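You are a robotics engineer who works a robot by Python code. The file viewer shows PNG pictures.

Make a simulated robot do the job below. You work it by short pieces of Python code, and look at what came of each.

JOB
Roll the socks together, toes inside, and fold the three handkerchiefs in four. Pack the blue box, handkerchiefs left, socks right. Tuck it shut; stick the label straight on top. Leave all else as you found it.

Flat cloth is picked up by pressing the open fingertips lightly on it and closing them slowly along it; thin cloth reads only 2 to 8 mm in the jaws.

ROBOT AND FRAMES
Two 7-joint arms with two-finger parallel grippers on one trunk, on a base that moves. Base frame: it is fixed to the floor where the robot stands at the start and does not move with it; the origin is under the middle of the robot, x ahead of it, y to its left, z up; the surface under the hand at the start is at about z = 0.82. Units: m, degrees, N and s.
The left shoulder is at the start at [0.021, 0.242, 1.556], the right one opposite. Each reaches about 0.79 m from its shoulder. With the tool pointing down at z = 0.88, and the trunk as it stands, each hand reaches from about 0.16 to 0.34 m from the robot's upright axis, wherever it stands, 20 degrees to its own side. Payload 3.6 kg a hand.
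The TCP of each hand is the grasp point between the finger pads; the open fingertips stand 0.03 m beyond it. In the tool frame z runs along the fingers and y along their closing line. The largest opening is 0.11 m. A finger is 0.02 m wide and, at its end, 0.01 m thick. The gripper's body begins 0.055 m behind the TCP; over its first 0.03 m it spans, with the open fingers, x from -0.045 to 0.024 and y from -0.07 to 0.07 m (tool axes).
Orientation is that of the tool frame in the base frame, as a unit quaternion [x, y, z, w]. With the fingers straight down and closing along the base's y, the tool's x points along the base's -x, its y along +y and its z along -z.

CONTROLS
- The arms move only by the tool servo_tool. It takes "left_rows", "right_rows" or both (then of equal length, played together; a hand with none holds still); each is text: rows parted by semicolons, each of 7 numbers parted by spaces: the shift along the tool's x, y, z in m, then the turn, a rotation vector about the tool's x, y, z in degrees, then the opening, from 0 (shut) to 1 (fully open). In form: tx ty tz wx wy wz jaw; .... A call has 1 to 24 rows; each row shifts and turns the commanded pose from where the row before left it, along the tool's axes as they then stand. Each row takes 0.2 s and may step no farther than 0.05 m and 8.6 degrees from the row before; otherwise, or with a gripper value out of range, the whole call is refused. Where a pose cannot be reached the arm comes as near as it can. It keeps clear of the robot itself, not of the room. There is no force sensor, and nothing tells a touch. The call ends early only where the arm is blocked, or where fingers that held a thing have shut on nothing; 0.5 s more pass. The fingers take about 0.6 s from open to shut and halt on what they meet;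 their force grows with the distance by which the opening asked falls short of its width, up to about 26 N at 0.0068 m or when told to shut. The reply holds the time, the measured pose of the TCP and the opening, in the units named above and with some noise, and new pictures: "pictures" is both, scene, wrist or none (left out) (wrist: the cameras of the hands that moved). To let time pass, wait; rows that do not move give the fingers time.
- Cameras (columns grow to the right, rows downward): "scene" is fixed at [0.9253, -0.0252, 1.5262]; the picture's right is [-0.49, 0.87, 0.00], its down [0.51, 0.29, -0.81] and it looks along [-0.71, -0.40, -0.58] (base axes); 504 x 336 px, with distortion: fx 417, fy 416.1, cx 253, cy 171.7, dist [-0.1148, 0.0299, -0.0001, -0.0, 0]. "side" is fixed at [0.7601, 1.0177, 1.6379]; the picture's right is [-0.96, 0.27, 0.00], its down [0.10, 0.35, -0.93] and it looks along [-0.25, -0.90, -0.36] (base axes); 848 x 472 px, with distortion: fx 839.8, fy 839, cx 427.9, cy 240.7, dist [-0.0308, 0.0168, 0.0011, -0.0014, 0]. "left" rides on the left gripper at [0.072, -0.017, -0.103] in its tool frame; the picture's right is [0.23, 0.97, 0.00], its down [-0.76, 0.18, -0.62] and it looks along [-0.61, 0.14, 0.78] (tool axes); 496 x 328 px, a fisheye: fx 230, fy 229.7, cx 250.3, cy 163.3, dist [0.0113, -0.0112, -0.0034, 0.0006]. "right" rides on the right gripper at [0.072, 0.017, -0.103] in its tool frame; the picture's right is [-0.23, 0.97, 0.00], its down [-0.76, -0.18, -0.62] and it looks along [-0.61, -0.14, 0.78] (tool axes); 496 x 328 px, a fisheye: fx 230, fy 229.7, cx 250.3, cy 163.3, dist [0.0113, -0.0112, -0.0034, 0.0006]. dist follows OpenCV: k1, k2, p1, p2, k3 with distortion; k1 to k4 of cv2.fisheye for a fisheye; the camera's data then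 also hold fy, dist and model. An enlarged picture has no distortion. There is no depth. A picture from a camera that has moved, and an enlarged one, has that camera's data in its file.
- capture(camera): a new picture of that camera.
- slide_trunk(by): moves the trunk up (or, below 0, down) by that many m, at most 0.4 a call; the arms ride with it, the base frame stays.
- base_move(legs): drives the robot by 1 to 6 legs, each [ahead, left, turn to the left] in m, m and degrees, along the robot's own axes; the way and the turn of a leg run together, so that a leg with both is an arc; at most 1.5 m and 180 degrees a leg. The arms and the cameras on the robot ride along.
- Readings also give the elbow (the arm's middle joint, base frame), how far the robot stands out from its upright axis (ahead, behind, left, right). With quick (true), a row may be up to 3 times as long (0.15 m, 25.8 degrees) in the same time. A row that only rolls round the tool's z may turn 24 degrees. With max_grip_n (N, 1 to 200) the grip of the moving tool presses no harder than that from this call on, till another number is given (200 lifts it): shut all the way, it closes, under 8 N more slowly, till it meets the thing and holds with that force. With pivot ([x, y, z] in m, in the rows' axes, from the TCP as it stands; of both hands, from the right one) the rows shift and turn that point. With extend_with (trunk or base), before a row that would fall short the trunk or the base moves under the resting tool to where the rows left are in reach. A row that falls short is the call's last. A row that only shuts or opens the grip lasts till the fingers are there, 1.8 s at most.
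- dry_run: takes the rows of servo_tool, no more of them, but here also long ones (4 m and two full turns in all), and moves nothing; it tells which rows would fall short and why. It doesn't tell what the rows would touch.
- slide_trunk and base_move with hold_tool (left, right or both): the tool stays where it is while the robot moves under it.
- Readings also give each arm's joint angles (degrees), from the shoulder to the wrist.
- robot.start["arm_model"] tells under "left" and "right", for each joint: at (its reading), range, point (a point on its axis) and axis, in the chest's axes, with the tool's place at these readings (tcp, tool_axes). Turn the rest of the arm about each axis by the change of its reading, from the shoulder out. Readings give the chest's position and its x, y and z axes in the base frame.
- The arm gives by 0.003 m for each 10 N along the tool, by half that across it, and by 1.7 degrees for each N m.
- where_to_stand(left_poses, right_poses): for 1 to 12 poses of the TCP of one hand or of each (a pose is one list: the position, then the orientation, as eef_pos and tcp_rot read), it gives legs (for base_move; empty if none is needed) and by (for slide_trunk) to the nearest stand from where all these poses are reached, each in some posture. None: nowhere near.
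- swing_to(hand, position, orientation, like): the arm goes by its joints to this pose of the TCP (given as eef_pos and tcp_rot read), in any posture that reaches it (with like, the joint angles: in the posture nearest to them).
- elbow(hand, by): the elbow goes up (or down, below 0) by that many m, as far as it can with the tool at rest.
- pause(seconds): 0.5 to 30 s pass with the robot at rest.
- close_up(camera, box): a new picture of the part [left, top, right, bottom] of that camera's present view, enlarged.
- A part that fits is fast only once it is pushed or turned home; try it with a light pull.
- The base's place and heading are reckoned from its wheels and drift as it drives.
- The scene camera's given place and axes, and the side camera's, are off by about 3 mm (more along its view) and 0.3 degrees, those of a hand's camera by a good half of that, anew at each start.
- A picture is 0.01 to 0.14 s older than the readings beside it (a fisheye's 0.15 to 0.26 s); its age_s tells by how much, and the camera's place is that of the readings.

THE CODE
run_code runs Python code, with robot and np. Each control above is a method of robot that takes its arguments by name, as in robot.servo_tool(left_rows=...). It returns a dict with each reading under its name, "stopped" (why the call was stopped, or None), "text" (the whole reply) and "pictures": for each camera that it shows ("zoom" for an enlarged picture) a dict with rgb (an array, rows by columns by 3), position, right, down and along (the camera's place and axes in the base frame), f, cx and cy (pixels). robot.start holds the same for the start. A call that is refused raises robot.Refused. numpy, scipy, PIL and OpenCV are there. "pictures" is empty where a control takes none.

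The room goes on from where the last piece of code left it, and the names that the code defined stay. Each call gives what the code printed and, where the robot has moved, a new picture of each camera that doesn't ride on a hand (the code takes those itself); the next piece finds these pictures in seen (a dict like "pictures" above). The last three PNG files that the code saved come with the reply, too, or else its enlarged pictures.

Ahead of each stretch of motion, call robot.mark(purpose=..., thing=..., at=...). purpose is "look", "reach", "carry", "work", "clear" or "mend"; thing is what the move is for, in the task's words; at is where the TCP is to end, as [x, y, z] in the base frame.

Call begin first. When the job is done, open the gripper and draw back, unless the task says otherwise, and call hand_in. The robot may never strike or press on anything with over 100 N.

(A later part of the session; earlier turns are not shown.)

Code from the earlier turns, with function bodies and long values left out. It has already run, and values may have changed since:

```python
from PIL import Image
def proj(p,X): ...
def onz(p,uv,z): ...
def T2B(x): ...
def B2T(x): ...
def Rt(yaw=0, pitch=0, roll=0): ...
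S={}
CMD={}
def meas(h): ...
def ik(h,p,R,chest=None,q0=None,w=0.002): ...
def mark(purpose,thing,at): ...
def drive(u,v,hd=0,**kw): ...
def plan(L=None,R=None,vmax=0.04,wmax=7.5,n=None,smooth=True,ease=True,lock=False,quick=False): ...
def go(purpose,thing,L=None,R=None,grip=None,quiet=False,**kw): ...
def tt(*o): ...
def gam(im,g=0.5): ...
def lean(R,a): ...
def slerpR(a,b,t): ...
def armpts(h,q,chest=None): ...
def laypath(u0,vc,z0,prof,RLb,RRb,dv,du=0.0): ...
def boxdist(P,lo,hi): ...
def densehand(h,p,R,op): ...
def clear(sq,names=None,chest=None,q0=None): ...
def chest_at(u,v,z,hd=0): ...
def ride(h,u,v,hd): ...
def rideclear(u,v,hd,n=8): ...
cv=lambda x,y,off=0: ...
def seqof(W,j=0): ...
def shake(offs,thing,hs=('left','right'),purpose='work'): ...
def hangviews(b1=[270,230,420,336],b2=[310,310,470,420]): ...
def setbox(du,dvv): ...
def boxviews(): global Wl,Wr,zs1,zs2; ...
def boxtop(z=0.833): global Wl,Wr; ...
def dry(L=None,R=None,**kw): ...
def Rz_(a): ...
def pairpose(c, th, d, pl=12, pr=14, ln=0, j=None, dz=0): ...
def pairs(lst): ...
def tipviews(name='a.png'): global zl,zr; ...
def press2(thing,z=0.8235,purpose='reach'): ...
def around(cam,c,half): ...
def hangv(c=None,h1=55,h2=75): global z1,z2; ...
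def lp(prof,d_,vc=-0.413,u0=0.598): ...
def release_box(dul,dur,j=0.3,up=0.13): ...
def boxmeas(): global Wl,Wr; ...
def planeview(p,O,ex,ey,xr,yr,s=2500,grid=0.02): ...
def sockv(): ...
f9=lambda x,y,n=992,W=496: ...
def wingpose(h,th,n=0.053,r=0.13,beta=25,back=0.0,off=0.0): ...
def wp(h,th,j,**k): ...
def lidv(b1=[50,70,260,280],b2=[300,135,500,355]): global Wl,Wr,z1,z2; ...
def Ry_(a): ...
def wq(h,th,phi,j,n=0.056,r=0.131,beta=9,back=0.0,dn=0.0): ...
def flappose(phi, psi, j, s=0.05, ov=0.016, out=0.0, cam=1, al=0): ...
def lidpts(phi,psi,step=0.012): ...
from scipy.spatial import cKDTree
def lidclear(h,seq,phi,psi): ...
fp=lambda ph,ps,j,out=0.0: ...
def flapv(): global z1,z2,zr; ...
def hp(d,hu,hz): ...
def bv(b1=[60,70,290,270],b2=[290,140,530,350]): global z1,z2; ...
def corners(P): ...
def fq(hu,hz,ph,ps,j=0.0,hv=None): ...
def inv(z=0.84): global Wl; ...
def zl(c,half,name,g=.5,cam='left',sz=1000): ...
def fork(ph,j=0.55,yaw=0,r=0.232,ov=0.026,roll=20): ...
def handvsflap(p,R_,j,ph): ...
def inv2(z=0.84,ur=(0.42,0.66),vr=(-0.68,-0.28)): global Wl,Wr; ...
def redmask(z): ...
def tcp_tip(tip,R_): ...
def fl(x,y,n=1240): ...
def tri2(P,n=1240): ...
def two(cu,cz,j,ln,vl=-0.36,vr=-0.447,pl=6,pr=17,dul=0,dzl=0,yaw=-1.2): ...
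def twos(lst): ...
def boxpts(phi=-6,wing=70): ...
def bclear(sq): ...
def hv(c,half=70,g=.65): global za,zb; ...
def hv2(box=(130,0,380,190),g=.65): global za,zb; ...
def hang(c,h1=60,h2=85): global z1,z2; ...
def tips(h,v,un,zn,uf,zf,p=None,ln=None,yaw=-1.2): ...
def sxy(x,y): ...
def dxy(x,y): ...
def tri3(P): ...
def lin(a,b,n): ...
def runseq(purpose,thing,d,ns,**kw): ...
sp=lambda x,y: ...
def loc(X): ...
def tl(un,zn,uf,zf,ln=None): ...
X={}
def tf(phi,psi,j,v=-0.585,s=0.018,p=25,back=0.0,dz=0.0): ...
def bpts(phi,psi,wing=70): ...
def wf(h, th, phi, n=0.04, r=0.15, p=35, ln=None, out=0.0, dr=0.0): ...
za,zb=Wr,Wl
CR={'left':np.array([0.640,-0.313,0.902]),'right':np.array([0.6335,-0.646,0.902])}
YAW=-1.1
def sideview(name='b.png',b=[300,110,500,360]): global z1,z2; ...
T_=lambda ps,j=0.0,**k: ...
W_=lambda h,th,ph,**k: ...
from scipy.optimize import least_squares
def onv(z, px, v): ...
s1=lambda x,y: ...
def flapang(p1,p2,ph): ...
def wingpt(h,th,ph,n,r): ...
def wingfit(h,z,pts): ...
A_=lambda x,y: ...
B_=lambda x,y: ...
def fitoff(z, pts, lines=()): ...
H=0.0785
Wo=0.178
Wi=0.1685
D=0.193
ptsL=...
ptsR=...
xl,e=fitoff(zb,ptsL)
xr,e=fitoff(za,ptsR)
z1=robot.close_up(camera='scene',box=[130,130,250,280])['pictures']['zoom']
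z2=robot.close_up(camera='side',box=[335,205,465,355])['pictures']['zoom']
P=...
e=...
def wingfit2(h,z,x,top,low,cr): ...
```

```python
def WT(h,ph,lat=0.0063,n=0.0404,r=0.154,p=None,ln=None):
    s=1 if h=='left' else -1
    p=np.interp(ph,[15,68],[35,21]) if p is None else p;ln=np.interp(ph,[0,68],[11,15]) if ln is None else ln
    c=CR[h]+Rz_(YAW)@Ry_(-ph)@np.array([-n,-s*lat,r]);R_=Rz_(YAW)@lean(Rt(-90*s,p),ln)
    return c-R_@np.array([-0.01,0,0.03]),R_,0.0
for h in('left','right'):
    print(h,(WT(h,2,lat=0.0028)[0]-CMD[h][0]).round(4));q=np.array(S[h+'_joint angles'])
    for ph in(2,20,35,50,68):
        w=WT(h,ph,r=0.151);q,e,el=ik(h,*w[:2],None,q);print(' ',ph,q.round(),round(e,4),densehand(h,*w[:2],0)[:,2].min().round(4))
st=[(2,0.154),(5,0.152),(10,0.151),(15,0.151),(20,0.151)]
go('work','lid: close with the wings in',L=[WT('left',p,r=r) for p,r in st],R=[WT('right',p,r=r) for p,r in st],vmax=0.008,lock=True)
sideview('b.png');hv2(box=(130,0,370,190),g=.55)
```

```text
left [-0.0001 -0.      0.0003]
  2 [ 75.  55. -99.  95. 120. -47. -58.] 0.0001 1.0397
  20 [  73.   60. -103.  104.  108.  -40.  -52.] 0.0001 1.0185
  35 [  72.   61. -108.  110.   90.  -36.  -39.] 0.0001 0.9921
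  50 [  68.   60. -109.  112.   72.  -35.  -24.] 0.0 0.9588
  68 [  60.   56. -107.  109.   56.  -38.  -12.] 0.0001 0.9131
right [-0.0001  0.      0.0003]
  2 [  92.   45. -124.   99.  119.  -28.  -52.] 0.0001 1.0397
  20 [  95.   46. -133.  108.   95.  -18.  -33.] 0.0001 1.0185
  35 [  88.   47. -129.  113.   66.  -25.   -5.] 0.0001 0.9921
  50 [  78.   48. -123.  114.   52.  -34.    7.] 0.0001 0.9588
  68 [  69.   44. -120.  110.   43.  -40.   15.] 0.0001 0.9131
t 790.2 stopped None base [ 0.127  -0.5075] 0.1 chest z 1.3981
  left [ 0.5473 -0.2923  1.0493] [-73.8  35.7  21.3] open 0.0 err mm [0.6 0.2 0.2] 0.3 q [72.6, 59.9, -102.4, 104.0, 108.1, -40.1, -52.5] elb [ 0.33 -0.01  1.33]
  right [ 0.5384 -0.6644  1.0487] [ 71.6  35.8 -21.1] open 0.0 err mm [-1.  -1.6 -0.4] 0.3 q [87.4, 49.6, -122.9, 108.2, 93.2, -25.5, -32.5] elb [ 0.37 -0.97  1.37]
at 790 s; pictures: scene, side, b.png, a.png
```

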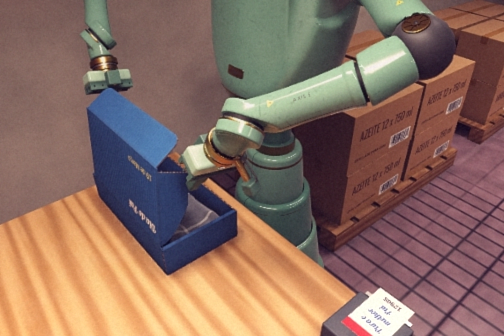

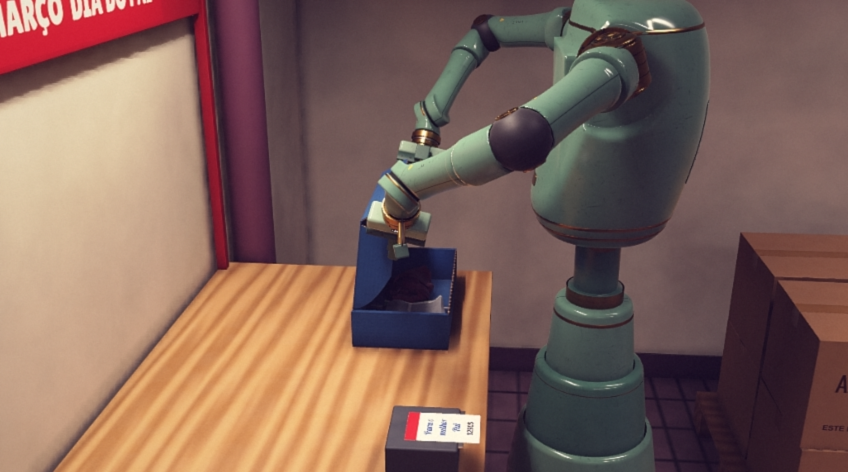

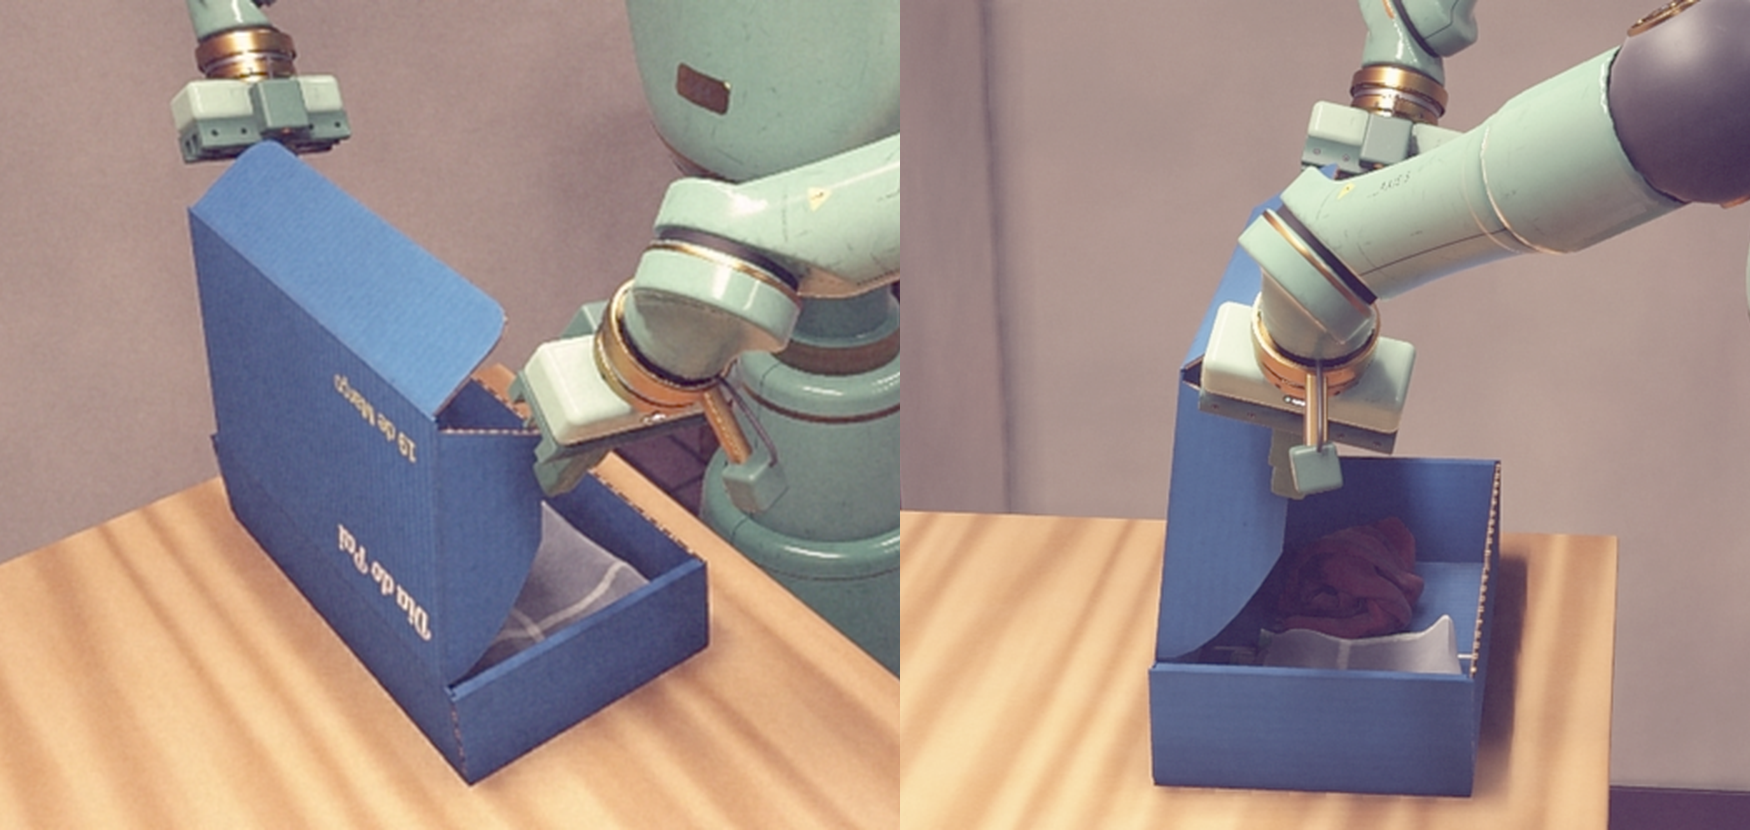

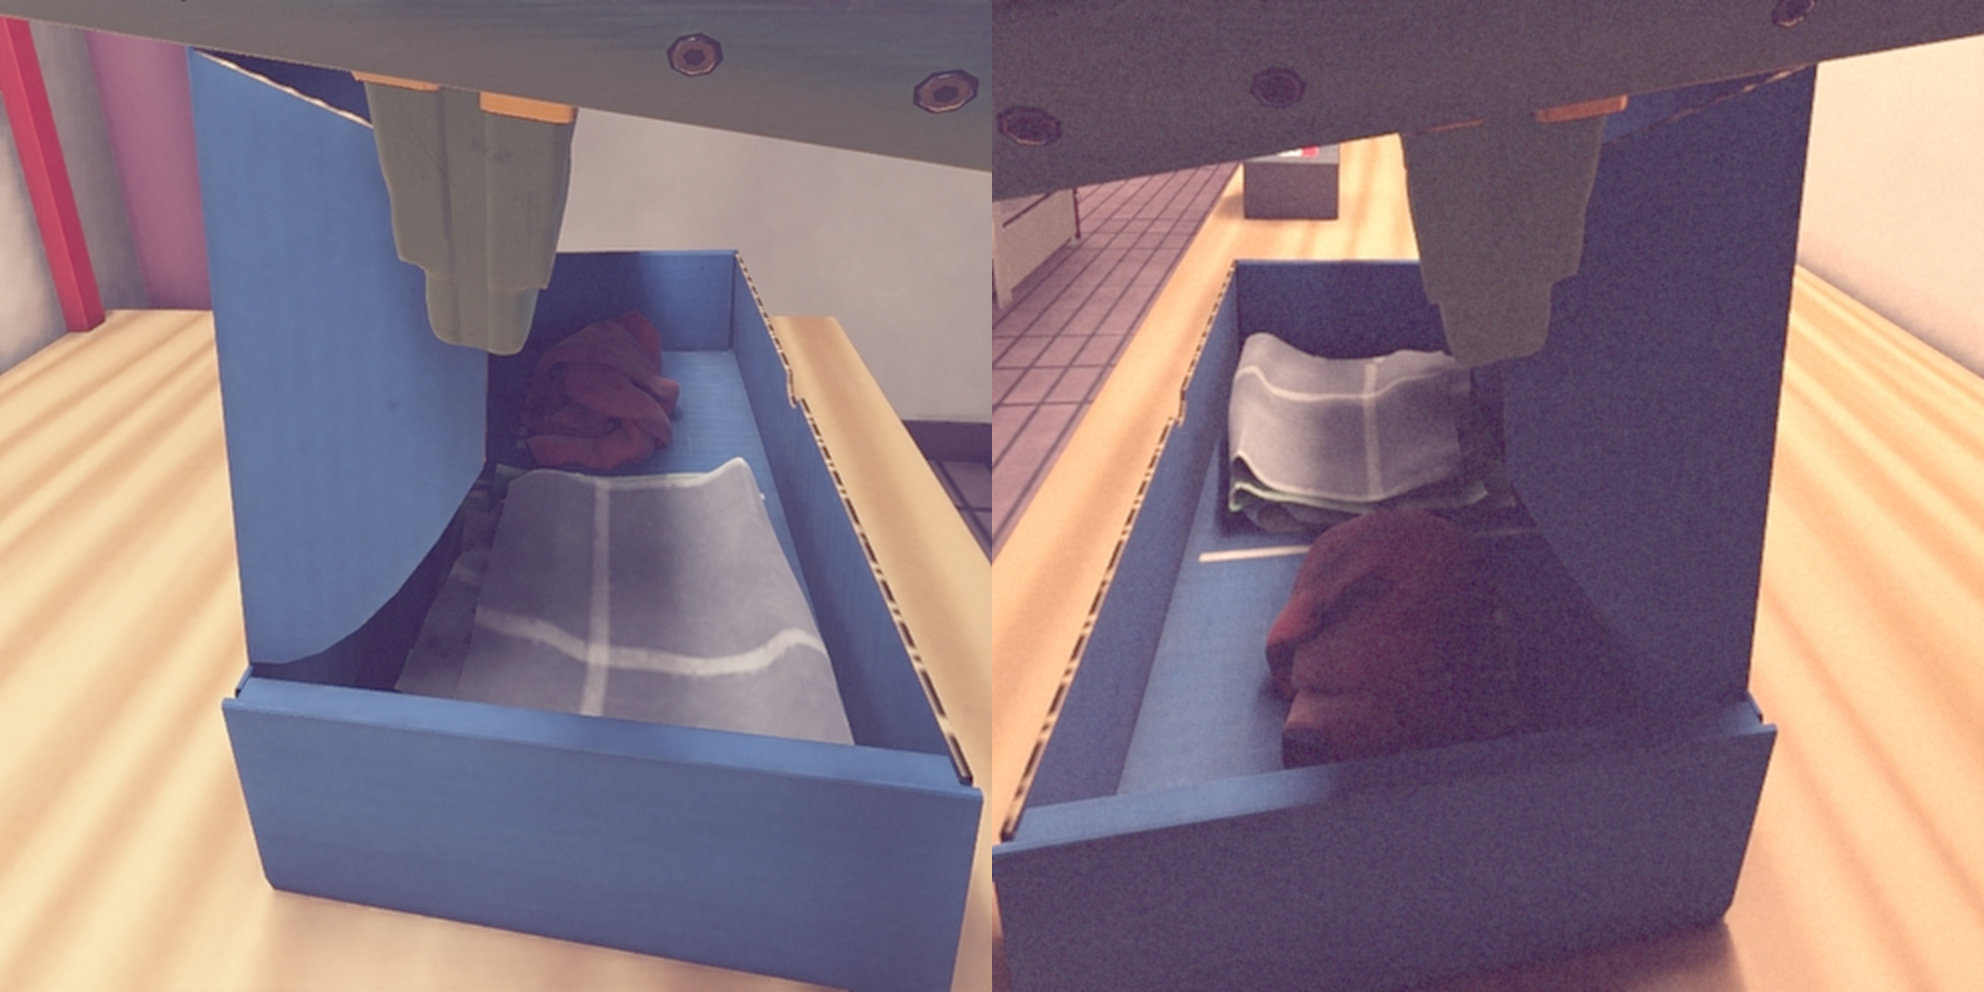

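```python
WQ=lambda h,th,ph,j,back=0.0,r=0.128,beta=32: wq(h,th,ph,j,n=0.052,r=r,beta=beta,back=back)
for bu in(0.0,0.04):
    ch=chest_at(bu,-0.49,1.397);print('stand',bu)
    for h in('left','right'):
        q=np.array([65,20,-100,90,10,-60,0.])
        for th,ph,bk in[(65,4,0.06),(65,4,0),(96,4,0),(96,25,0),(96,47,0)]:
            w=WQ(h,th,ph,0.03,bk);q,e,el=ik(h,*w[:2],ch,q);print(' ',h,th,ph,q.round(),round(e,4),'wrist',armpts(h,q,ch)[0][9].round(3),'clr',cKDTree(bpts(ph,49,th)).query(densehand(h,*w[:2],0.003)[36:])[0].min().round(3))
```

```text
stand 0.0
  left 65 4 [ 55.  49. -67. 100.  68. -66.  44.] 0.0001 wrist [ 0.435 -0.224  1.254] clr 0.058
  left 65 4 [ 53.  40. -68.  86.  64. -59.  37.] 0.0 wrist [ 0.467 -0.238  1.205] clr 0.015
  left 96 4 [ 50.  30. -65.  89.  48. -84.  86.] 0.0 wrist [ 0.45  -0.327  1.204] clr 0.011
  left 96 25 [ 35.  34. -69.  98.   8. -73. 104.] 0.0001 wrist [ 0.355 -0.325  1.116] clr 0.011
  left 96 47 [ 24.  29. -73.  83. -40. -68. 135.] 0.0001 wrist [ 0.295 -0.324  0.994] clr 0.011
  right 65 4 [ 52.  45. -64. 102.  65. -72.  50.] 0.0001 wrist [ 0.425 -0.727  1.254] clr 0.058
  right 65 4 [ 51.  37. -65.  88.  60. -64.  43.] 0.0 wrist [ 0.458 -0.714  1.205] clr 0.015
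  right 96 4 [ 48.  25. -62.  88.  46. -90.  89.] 0.0 wrist [ 0.445 -0.625  1.204] clr 0.011
  right 96 25 [ 34.  29. -69.  97.   8. -78. 105.] 0.0 wrist [ 0.349 -0.623  1.116] clr 0.011
  right 96 47 [ 25.  25. -75.  82. -37. -74. 135.] 0.0 wrist [ 0.289 -0.622  0.994] clr 0.011
stand 0.04
  left 65 4 [ 51.  53. -65. 110.  65. -68.  50.] 0.0001 wrist [ 0.435 -0.224  1.254] clr 0.058
  left 65 4 [ 49.  45. -67.  97.  60. -62.  44.] 0.0 wrist [ 0.467 -0.238  1.205] clr 0.015
  left 96 4 [ 45.  33. -63.  99.  47. -90.  91.] 0.0 wrist [ 0.45  -0.327  1.204] clr 0.011
  left 96 25 [ 31.  37. -69. 106.   6. -78. 107.] 0.0002 wrist [ 0.355 -0.325  1.116] clr 0.011
  left 96 47 [ 20.  32. -74.  89. -40. -74. 136.] 0.0 wrist [ 0.295 -0.324  0.994] clr 0.011
  right 65 4 [ 48.  49. -62. 112.  62. -75.  56.] 0.0001 wrist [ 0.425 -0.727  1.254] clr 0.058
  right 65 4 [ 46.  41. -64.  99.  57. -68.  50.] 0.0 wrist [ 0.458 -0.714  1.205] clr 0.015
  right 96 4 [ 42.  27. -60.  98.  46. -96.  94.] 0.0 wrist [ 0.445 -0.625  1.204] clr 0.011
  right 96 25 [ 30.  32. -69. 105.   6. -84. 108.] 0.0 wrist [ 0.349 -0.623  1.116] clr 0.011
  right 96 47 [ 21.  28. -76.  88. -37. -79. 136.] 0.0 wrist [ 0.289 -0.622  0.994] clr 0.011
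at 790 s; pictures: none, as the robot has not moved
```

```python
CR={'left':np.array([0.640,-0.313,0.902]),'right':np.array([0.6335,-0.646,0.902])}
def mid(a,b,t,dp): return (a[0]*(1-t)+b[0]*t+np.array(dp),slerpR(a[1],b[1],t),a[2]*(1-t)+b[2]*t)
W={}
for h,s in(('left',1),('right',-1)):
    a=WT(h,19,lat=-0.03,n=0.04,r=0.156);b=WQ(h,64,4,0.32,back=0.062)
    W[h]=[a,mid(a,b,0.45,(-0.016,s*0.008,0.004)),b]
BT=cKDTree(bpts(4,49,64));sq=plan(L=W['left'],R=W['right'],vmax=0.02);bclear(sq);dry(L=W['left'],R=W['right'],vmax=0.02);print(W['left'][-1][0])
```

```text
left [0.004 0.003 0.004 0.003 0.006 0.012 0.019 0.024 0.03  0.034 0.038 0.042 0.042]
right [0.004 0.003 0.004 0.003 0.006 0.012 0.019 0.025 0.03  0.035 0.039 0.042 0.042]
every row is in reach
[ 0.5362 -0.2668  1.1012]
at 790 s; pictures: scene, side
```

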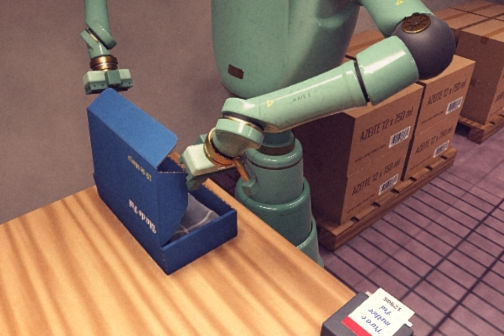

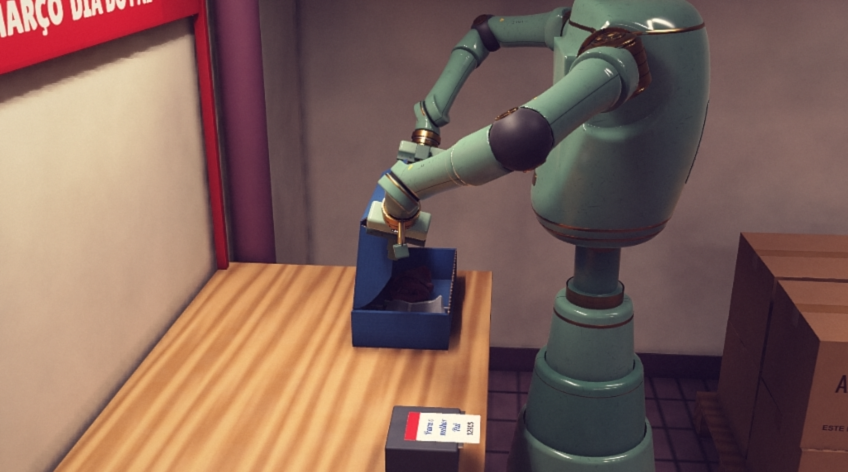

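```python
go('mend','side wings of the lid: pinch them instead',L=W['left'],R=W['right'],vmax=0.02)
mark('mend','side wings of the lid: pinch them instead',CMD['left'][0])
drive(0.04,-0.495,hold_tool='both')
sideview('b.png');hv2(box=(120,0,380,210),g=.55)
```

```text
t 793.2 stopped None base [ 0.127  -0.5075] 0.1 chest z 1.3959
  left [ 0.5371 -0.2663  1.1014] [-24.5  35.8   2.9] open 0.0363 err mm [0.9 0.6 0.2] 0.2 q [70.7, 68.2, -96.8, 128.2, 53.7, -57.8, 65.7] elb [0.29 0.01 1.34]
  right [ 0.5269 -0.6894  1.1007] [22.3 35.9 -3.1] open 0.036 err mm [-1.1 -1.2 -0.5] 0.3 q [73.5, 57.5, -101.1, 130.7, 50.4, -69.4, 83.6] elb [ 0.33 -1.    1.33]
t 795.7 stopped None base [ 0.0359 -0.4925] 0.0 chest z 1.3958
  left [ 0.5337 -0.2654  1.1018] [-24.6  35.8   3. ] open 0.0363 err mm [0. 0. 0.] 0.0 q [74.3, 57.0, -94.7, 110.0, 64.1, -54.3, 55.0] elb [ 0.25 -0.01  1.34]
  right [ 0.5254 -0.6892  1.1009] [22.6 35.7 -3. ] open 0.036 err mm [0. 0. 0.] 0.0 q [78.6, 52.0, -100.8, 112.3, 59.7, -57.8, 67.8] elb [ 0.27 -0.96  1.34]
at 796 s; pictures: scene, side, b.png, a.png
```

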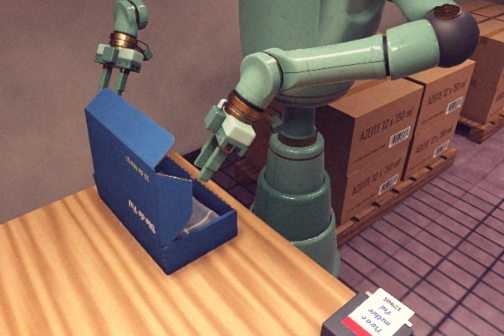

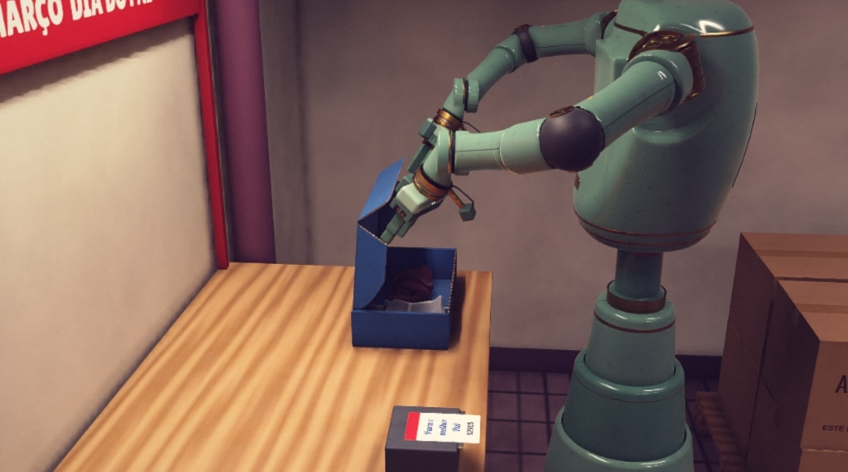

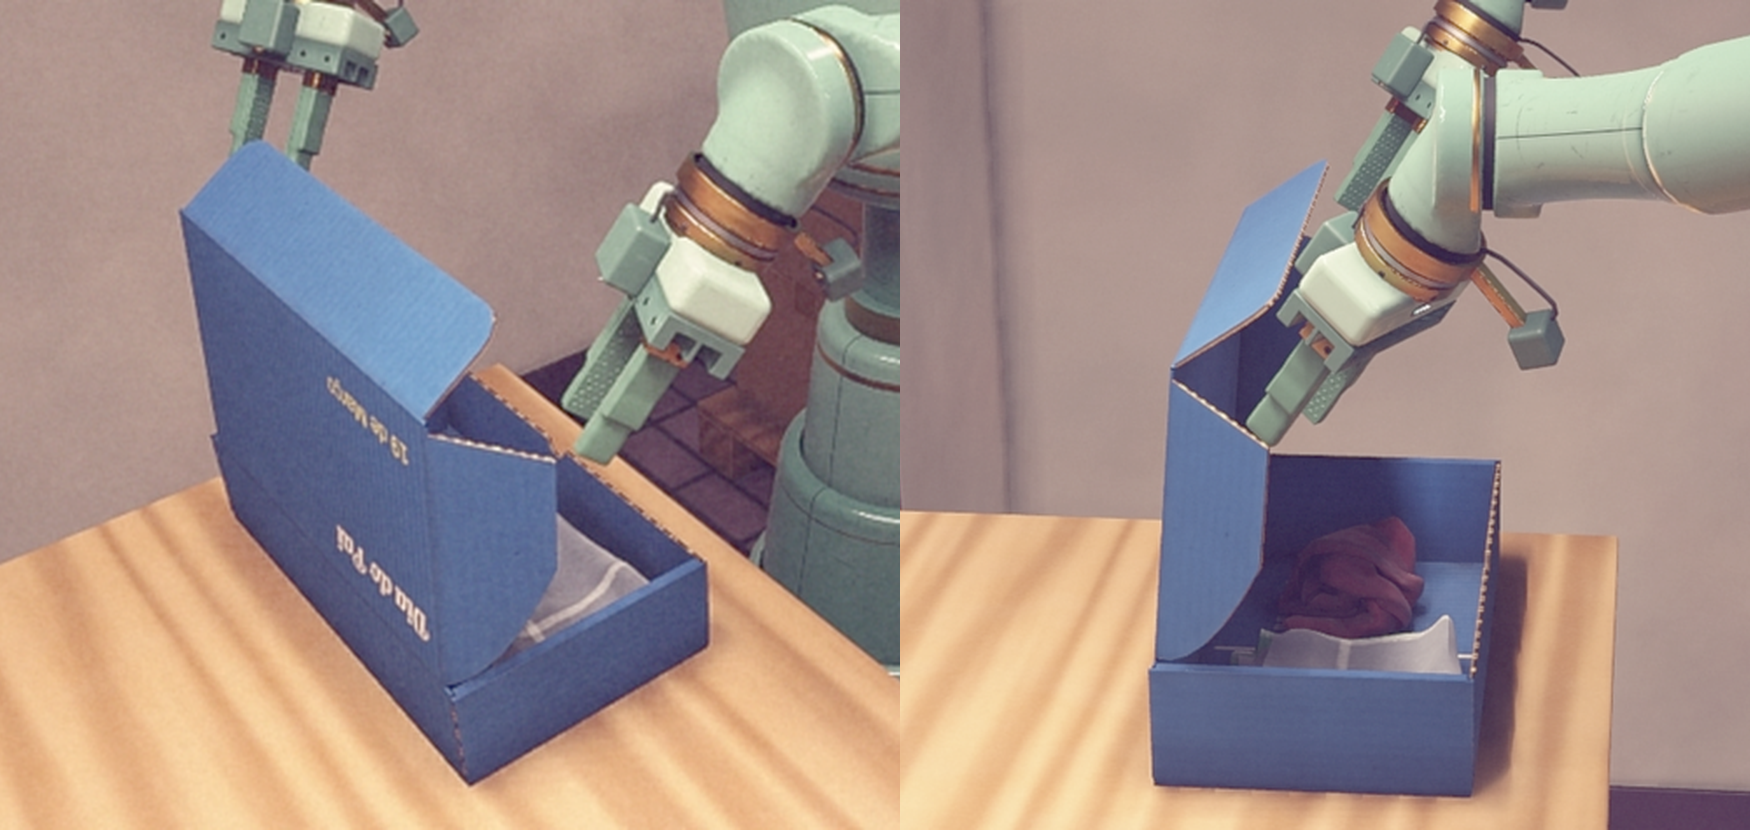

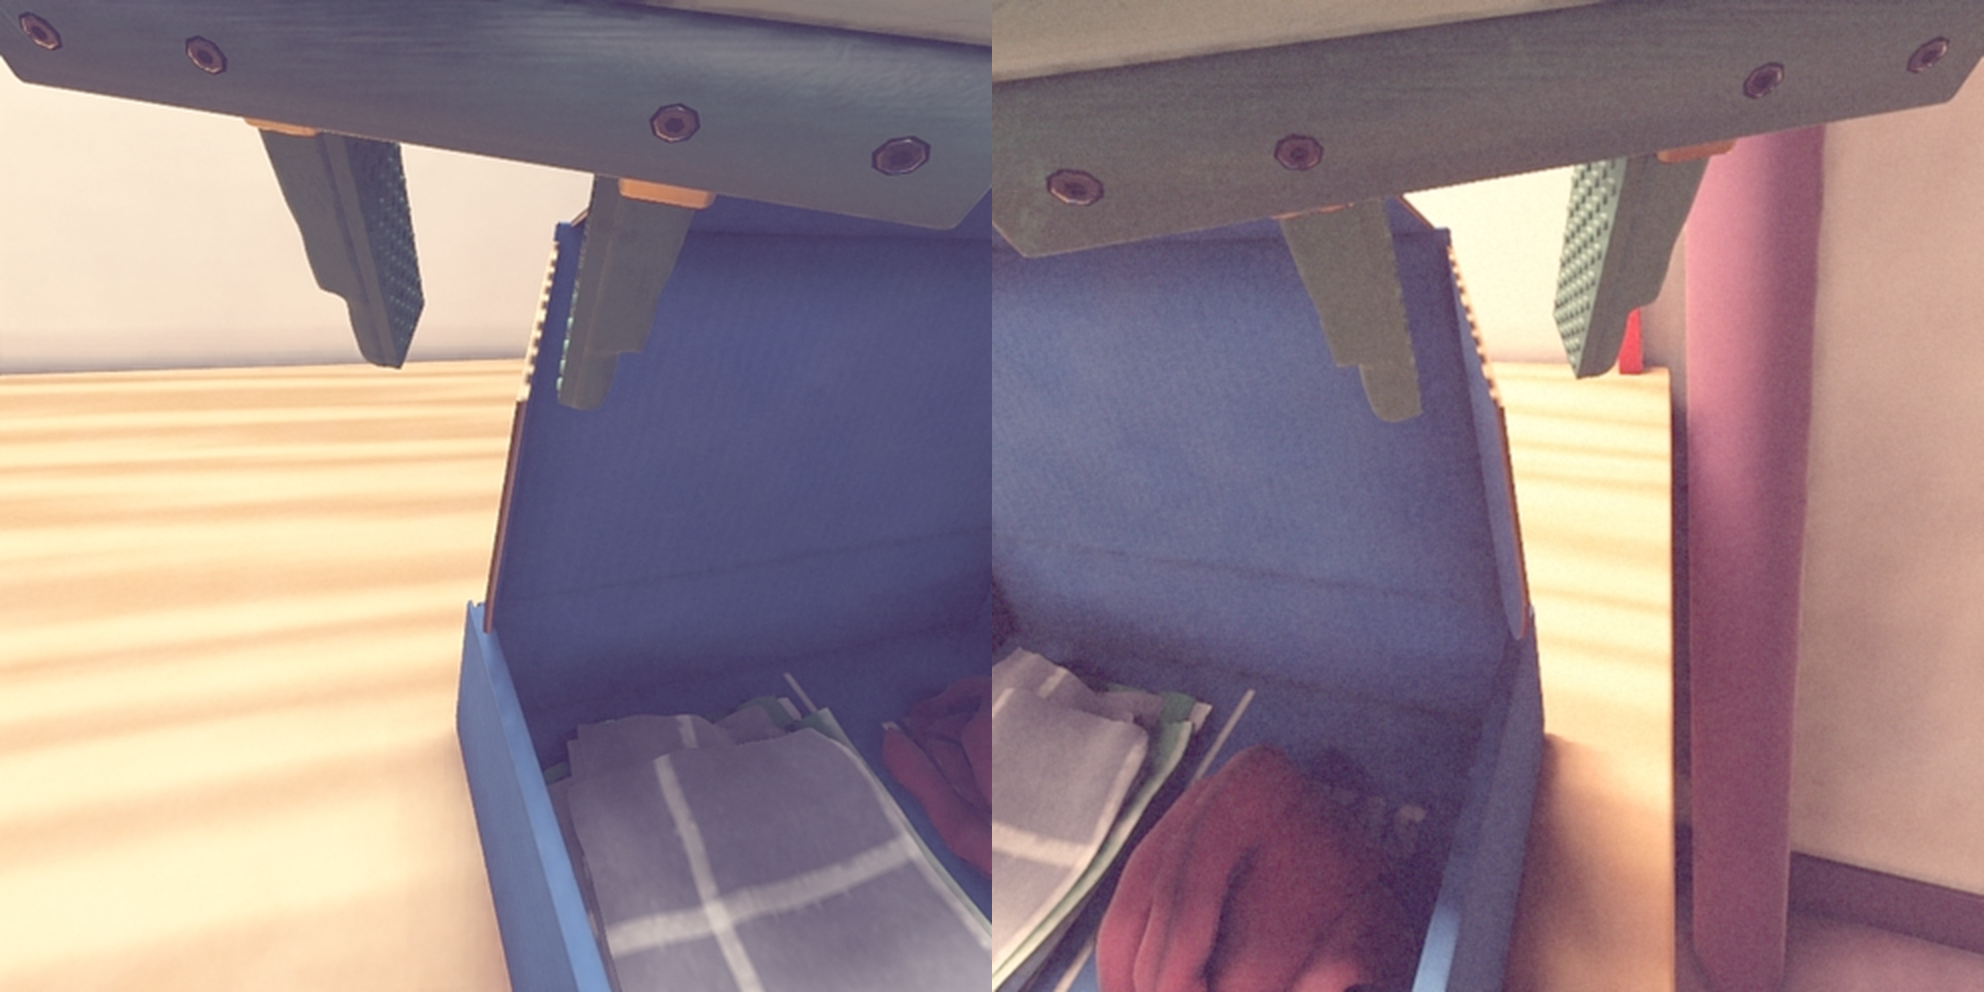

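```python
Xc=onv(z1,s1(424,422),-0.2955);print('phi',np.degrees(np.arctan2(0.6323-Xc[0],Xc[2]-0.8992)).round(1));Xc=onv(z1,s1(181,211),-0.6365);print(np.degrees(np.arctan2(0.632-Xc[0],Xc[2]-0.897)).round(1))
def onu(z,px,u):
    a=B2T(onz(z,px,0.0));b=B2T(onz(z,px,0.5));t=(u-a[0])/(b[0]-a[0]);return a+t*(b-a)
print('L root',onu(zb,B_(558,240),0.617).round(4),'top',B2T(onz(zb,B_(522,402),1.052)).round(4),'hinge',B2T(onz(zb,B_(487,604),0.906)).round(4),'tips',[B2T(onz(zb,B_(*p),1.0715)).round(4) for p in[(402,366),(559,403)]])
print('R root',onu(za,A_(1449,243),0.611).round(4),'top',B2T(onz(za,A_(1500,405),1.052)).round(4),'hinge',B2T(onz(za,A_(1528,610),0.906)).round(4),'tips',[B2T(onz(za,A_(*p),1.0706)).round(4) for p in[(1421,413),(1578,378)]])
for h in('left','right'):
    p,R_=meas(h);print(h,'told tips',[(p+R_@[0.01,y,0.03]).round(4) for y in(-0.018,0.018)],'model root',wingpt(h,64,7,0,0.184).round(4),'top',wingpt(h,64,7,0.072,0.156).round(4))
```

```text
phi 5.1
5.8
L root [ 0.617  -0.3145  1.0887] top [ 0.571  -0.2898  1.052 ] hinge [ 0.6383 -0.3133  0.906 ] tips [array([ 0.5582, -0.2518,  1.0715]), array([ 0.537 , -0.285 ,  1.0715])]
R root [ 0.611  -0.6519  1.0863] top [ 0.5605 -0.6788  1.052 ] hinge [ 0.6287 -0.6617  0.906 ] tips [array([ 0.5245, -0.6706,  1.0706]), array([ 0.5428, -0.7039,  1.0706])]
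left told tips [array([ 0.5343, -0.2849,  1.0711]), array([ 0.5506, -0.2528,  1.0722])] model root [ 0.6176 -0.3126  1.0846] top [ 0.5574 -0.2798  1.049 ]
right told tips [array([ 0.5419, -0.7023,  1.0713]), array([ 0.5267, -0.6697,  1.0702])] model root [ 0.6111 -0.6456  1.0846] top [ 0.5497 -0.676   1.049 ]
at 796 s; pictures: none, as the robot has not moved
```

```python
CR={'left':np.array([0.640,-0.3125,0.902]),'right':np.array([0.6335,-0.648,0.902])}
both=lambda lst:dict(L=[WQ('left',*a) for a in lst],R=[WQ('right',*a) for a in lst])
go('reach','side wings of the lid',**both([(66,5.5,0.28,0.03),(66,5.5,0.2,0.0)]),vmax=0.02)
go('work','side wings of the lid: fold in',**both([(69,5.5,0.0),(78,5.5,0.0),(87,5.5,0.0),(96,5.5,0.0)]),grip=8,n=9)
sideview('c.png')
go('work','lid: close with the wings in',**both([(96,9,0.0,0,0.1265),(96,16,0.0,0,0.126),(96,24,0.0,0,0.126)]),wmax=4)
sideview('b.png');hv2(box=(120,0,380,210),g=.55)
```

```text
t 797.5 stopped None base [ 0.0361 -0.4925] 0.0 chest z 1.3958
  left [ 0.5642 -0.2831  1.0485] [-21.9  36.9   3.6] open 0.0213 err mm [ 0.1  0.3 -0.3] 0.3 q [67.9, 48.3, -94.1, 98.4, 55.2, -49.5, 57.7] elb [ 0.28 -0.04  1.3 ]
  right [ 0.5569 -0.674   1.0492] [20.  37.2 -3.5] open 0.021 err mm [0.4 0.2 0.4] 0.2 q [71.7, 44.2, -99.8, 100.2, 51.2, -52.8, 69.9] elb [ 0.29 -0.93  1.31]
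t 799.9 stopped None base [ 0.0361 -0.4925] 0.0 chest z 1.3954
  left [ 0.5582 -0.3182  1.0481] [ 3.7 37.4 -1.3] open 0.0029 err mm [ 0.2 -0.2 -0.2] 0.3 q [62.0, 37.8, -87.5, 100.2, 49.7, -80.6, 103.4] elb [ 0.3  -0.08  1.27]
  right [ 0.5515 -0.6391  1.0483] [-6.1 37.7  1. ] open 0.0028 err mm [-0.2  0.2  0. ] 0.2 q [66.2, 32.6, -93.4, 99.5, 51.6, -85.0, 112.7] elb [ 0.32 -0.88  1.27]
t 801.5 stopped None base [ 0.0361 -0.4925] 0.0 chest z 1.3954
  left [ 0.5168 -0.3175  1.0133] [ 2.5 56.3 -3.2] open 0.0029 err mm [ 0.2 -0.3  0.4] 0.4 q [49.5, 40.2, -91.9, 106.0, 13.1, -81.3, 123.4] elb [ 0.26 -0.07  1.22]
  right [ 0.5103 -0.638   1.0136] [-4.7 56.1  3.1] open 0.0028 err mm [-0.1  0.6  0.7] 0.3 q [55.0, 33.7, -99.3, 104.8, 19.3, -90.2, 132.4] elb [ 0.28 -0.89  1.23]
at 801 s; pictures: scene, side, c.png, b.png, a.png
```

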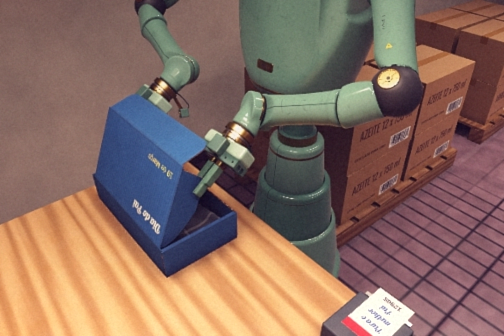

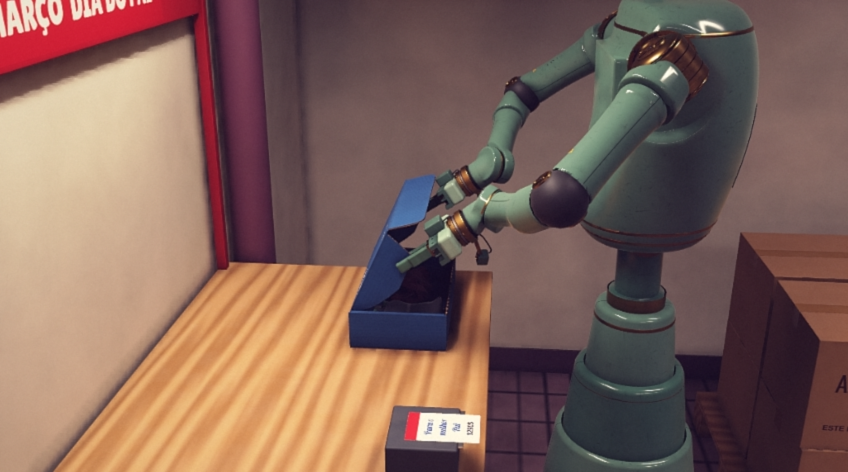

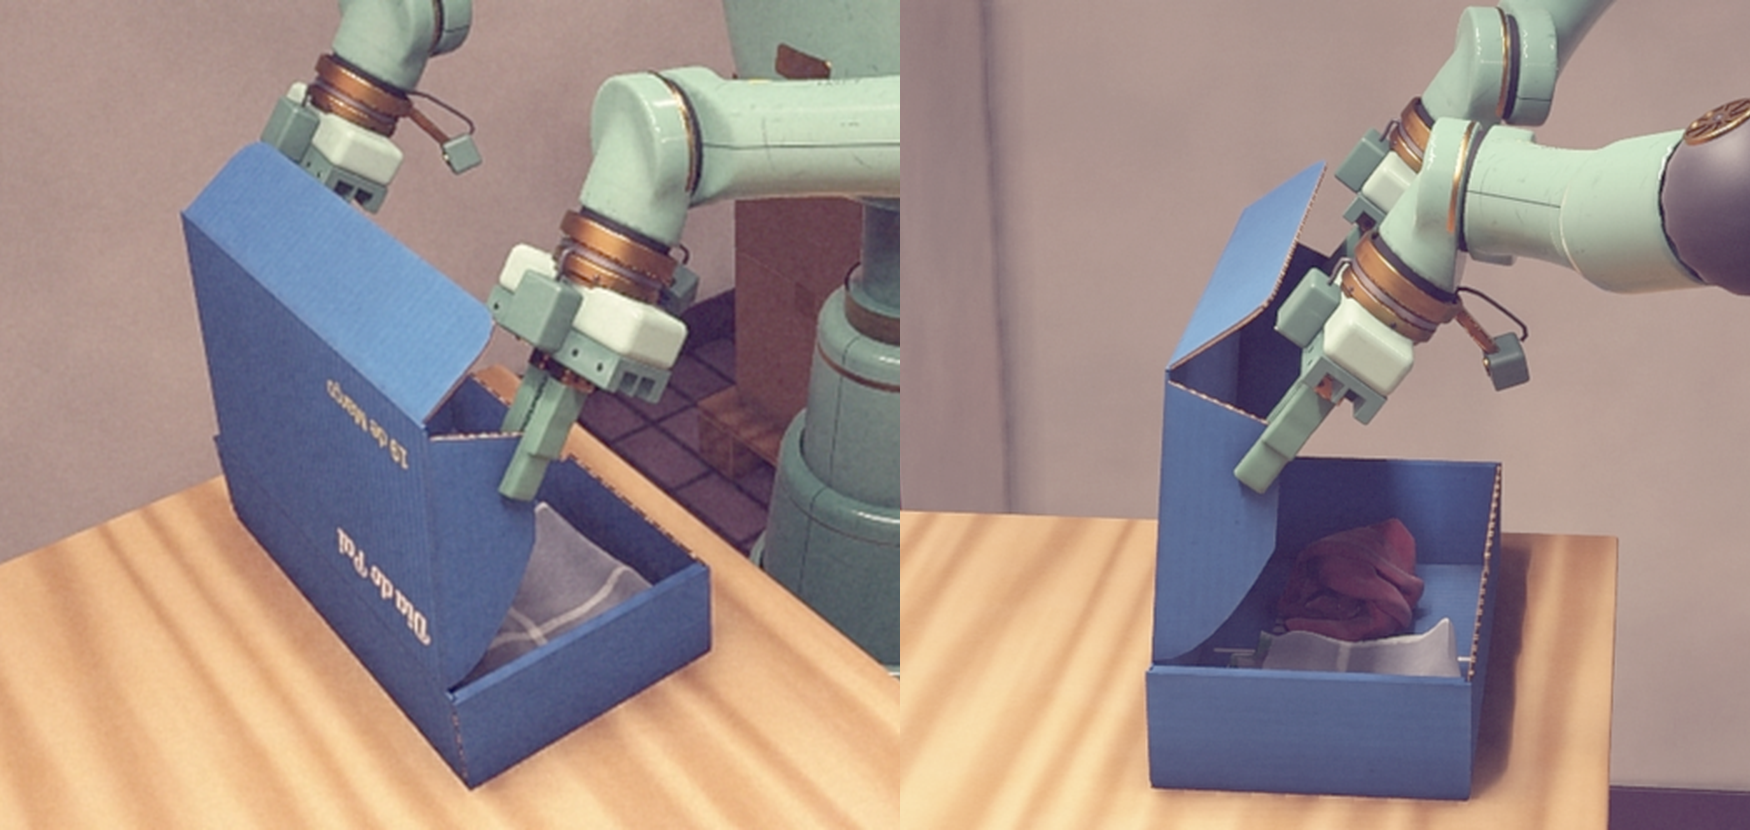

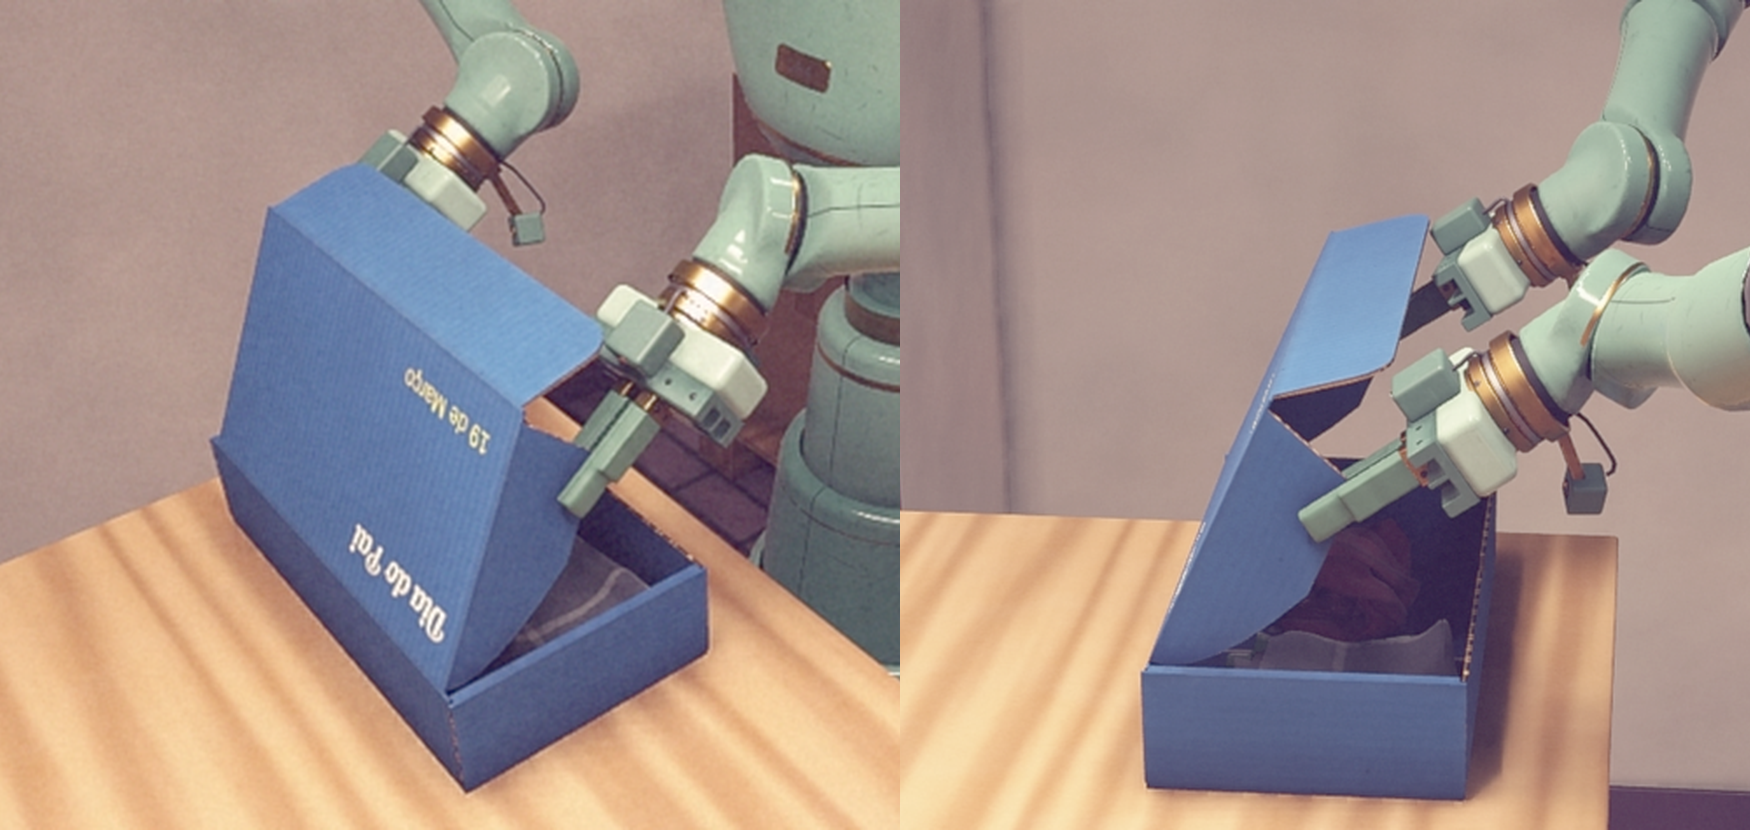

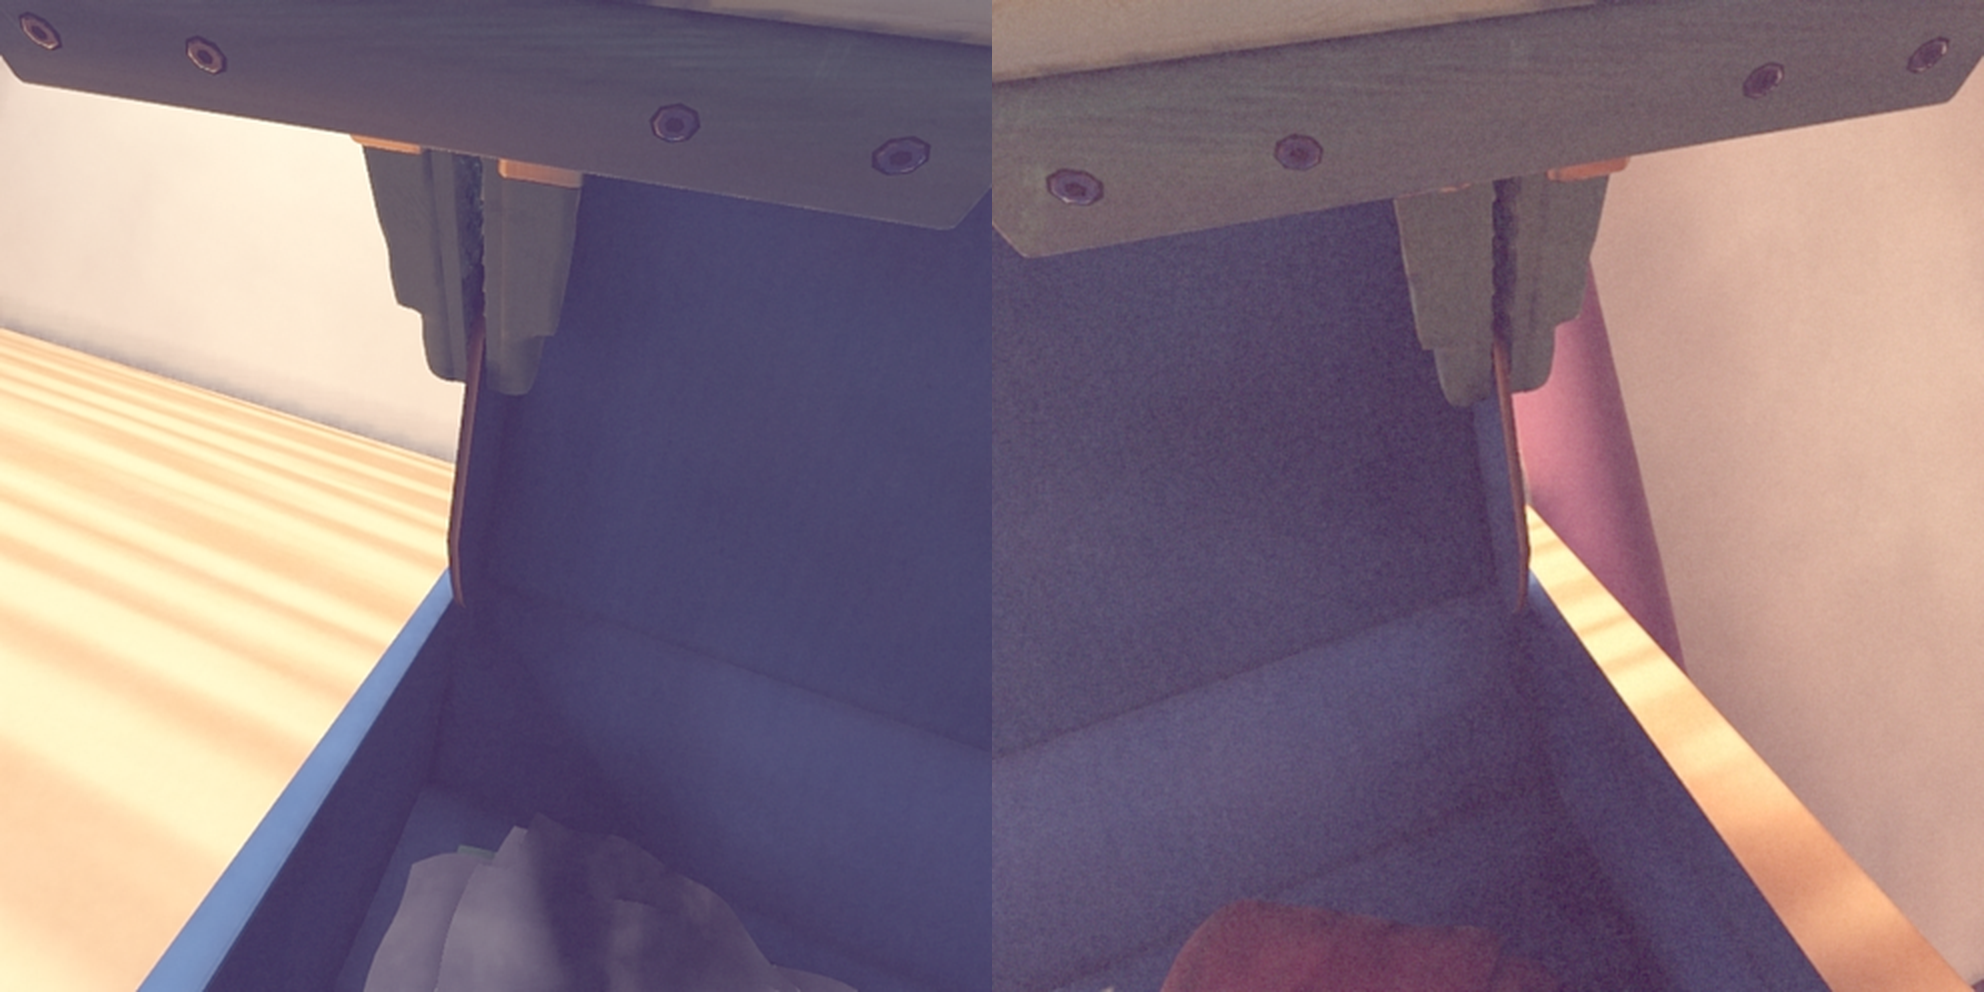

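```python
w=both([(96,32,0.0,0,0.126),(95,41,0.0,0,0.126),(94,50,0.0,0,0.126)])
print(cKDTree(bpts(50,49,94)).query(densehand('left',*w['L'][-1][:2],0.003)[36:])[0].min(),densehand('left',*w['L'][-1][:2],0.003)[:,2].min())
go('work','lid: close with the wings in',**w,wmax=4)
sideview('b.png');hv2(box=(120,0,380,210),g=.55)
```

```text
0.012625117559953733 0.8611846917635828
t 803.6 stopped None base [ 0.0361 -0.4925] 0.0 chest z 1.3965
  left [ 0.4802 -0.3145  0.9474] [ 0.9 82.  -3.1] open 0.0028 err mm [-0.2 -0.3 -0.1] 0.2 q [34.3, 32.4, -97.4, 84.7, -30.4, -87.3, 153.2] elb [ 0.22 -0.11  1.16]
  right [ 0.4732 -0.6399  0.9479] [-3.2 82.   2.8] open 0.0028 err mm [-0.9  0.3  0.4] 0.3 q [39.5, 25.9, -106.3, 83.4, -18.3, -98.7, 158.1] elb [ 0.24 -0.85  1.16]
at 804 s; pictures: scene, side, b.png, a.png
```

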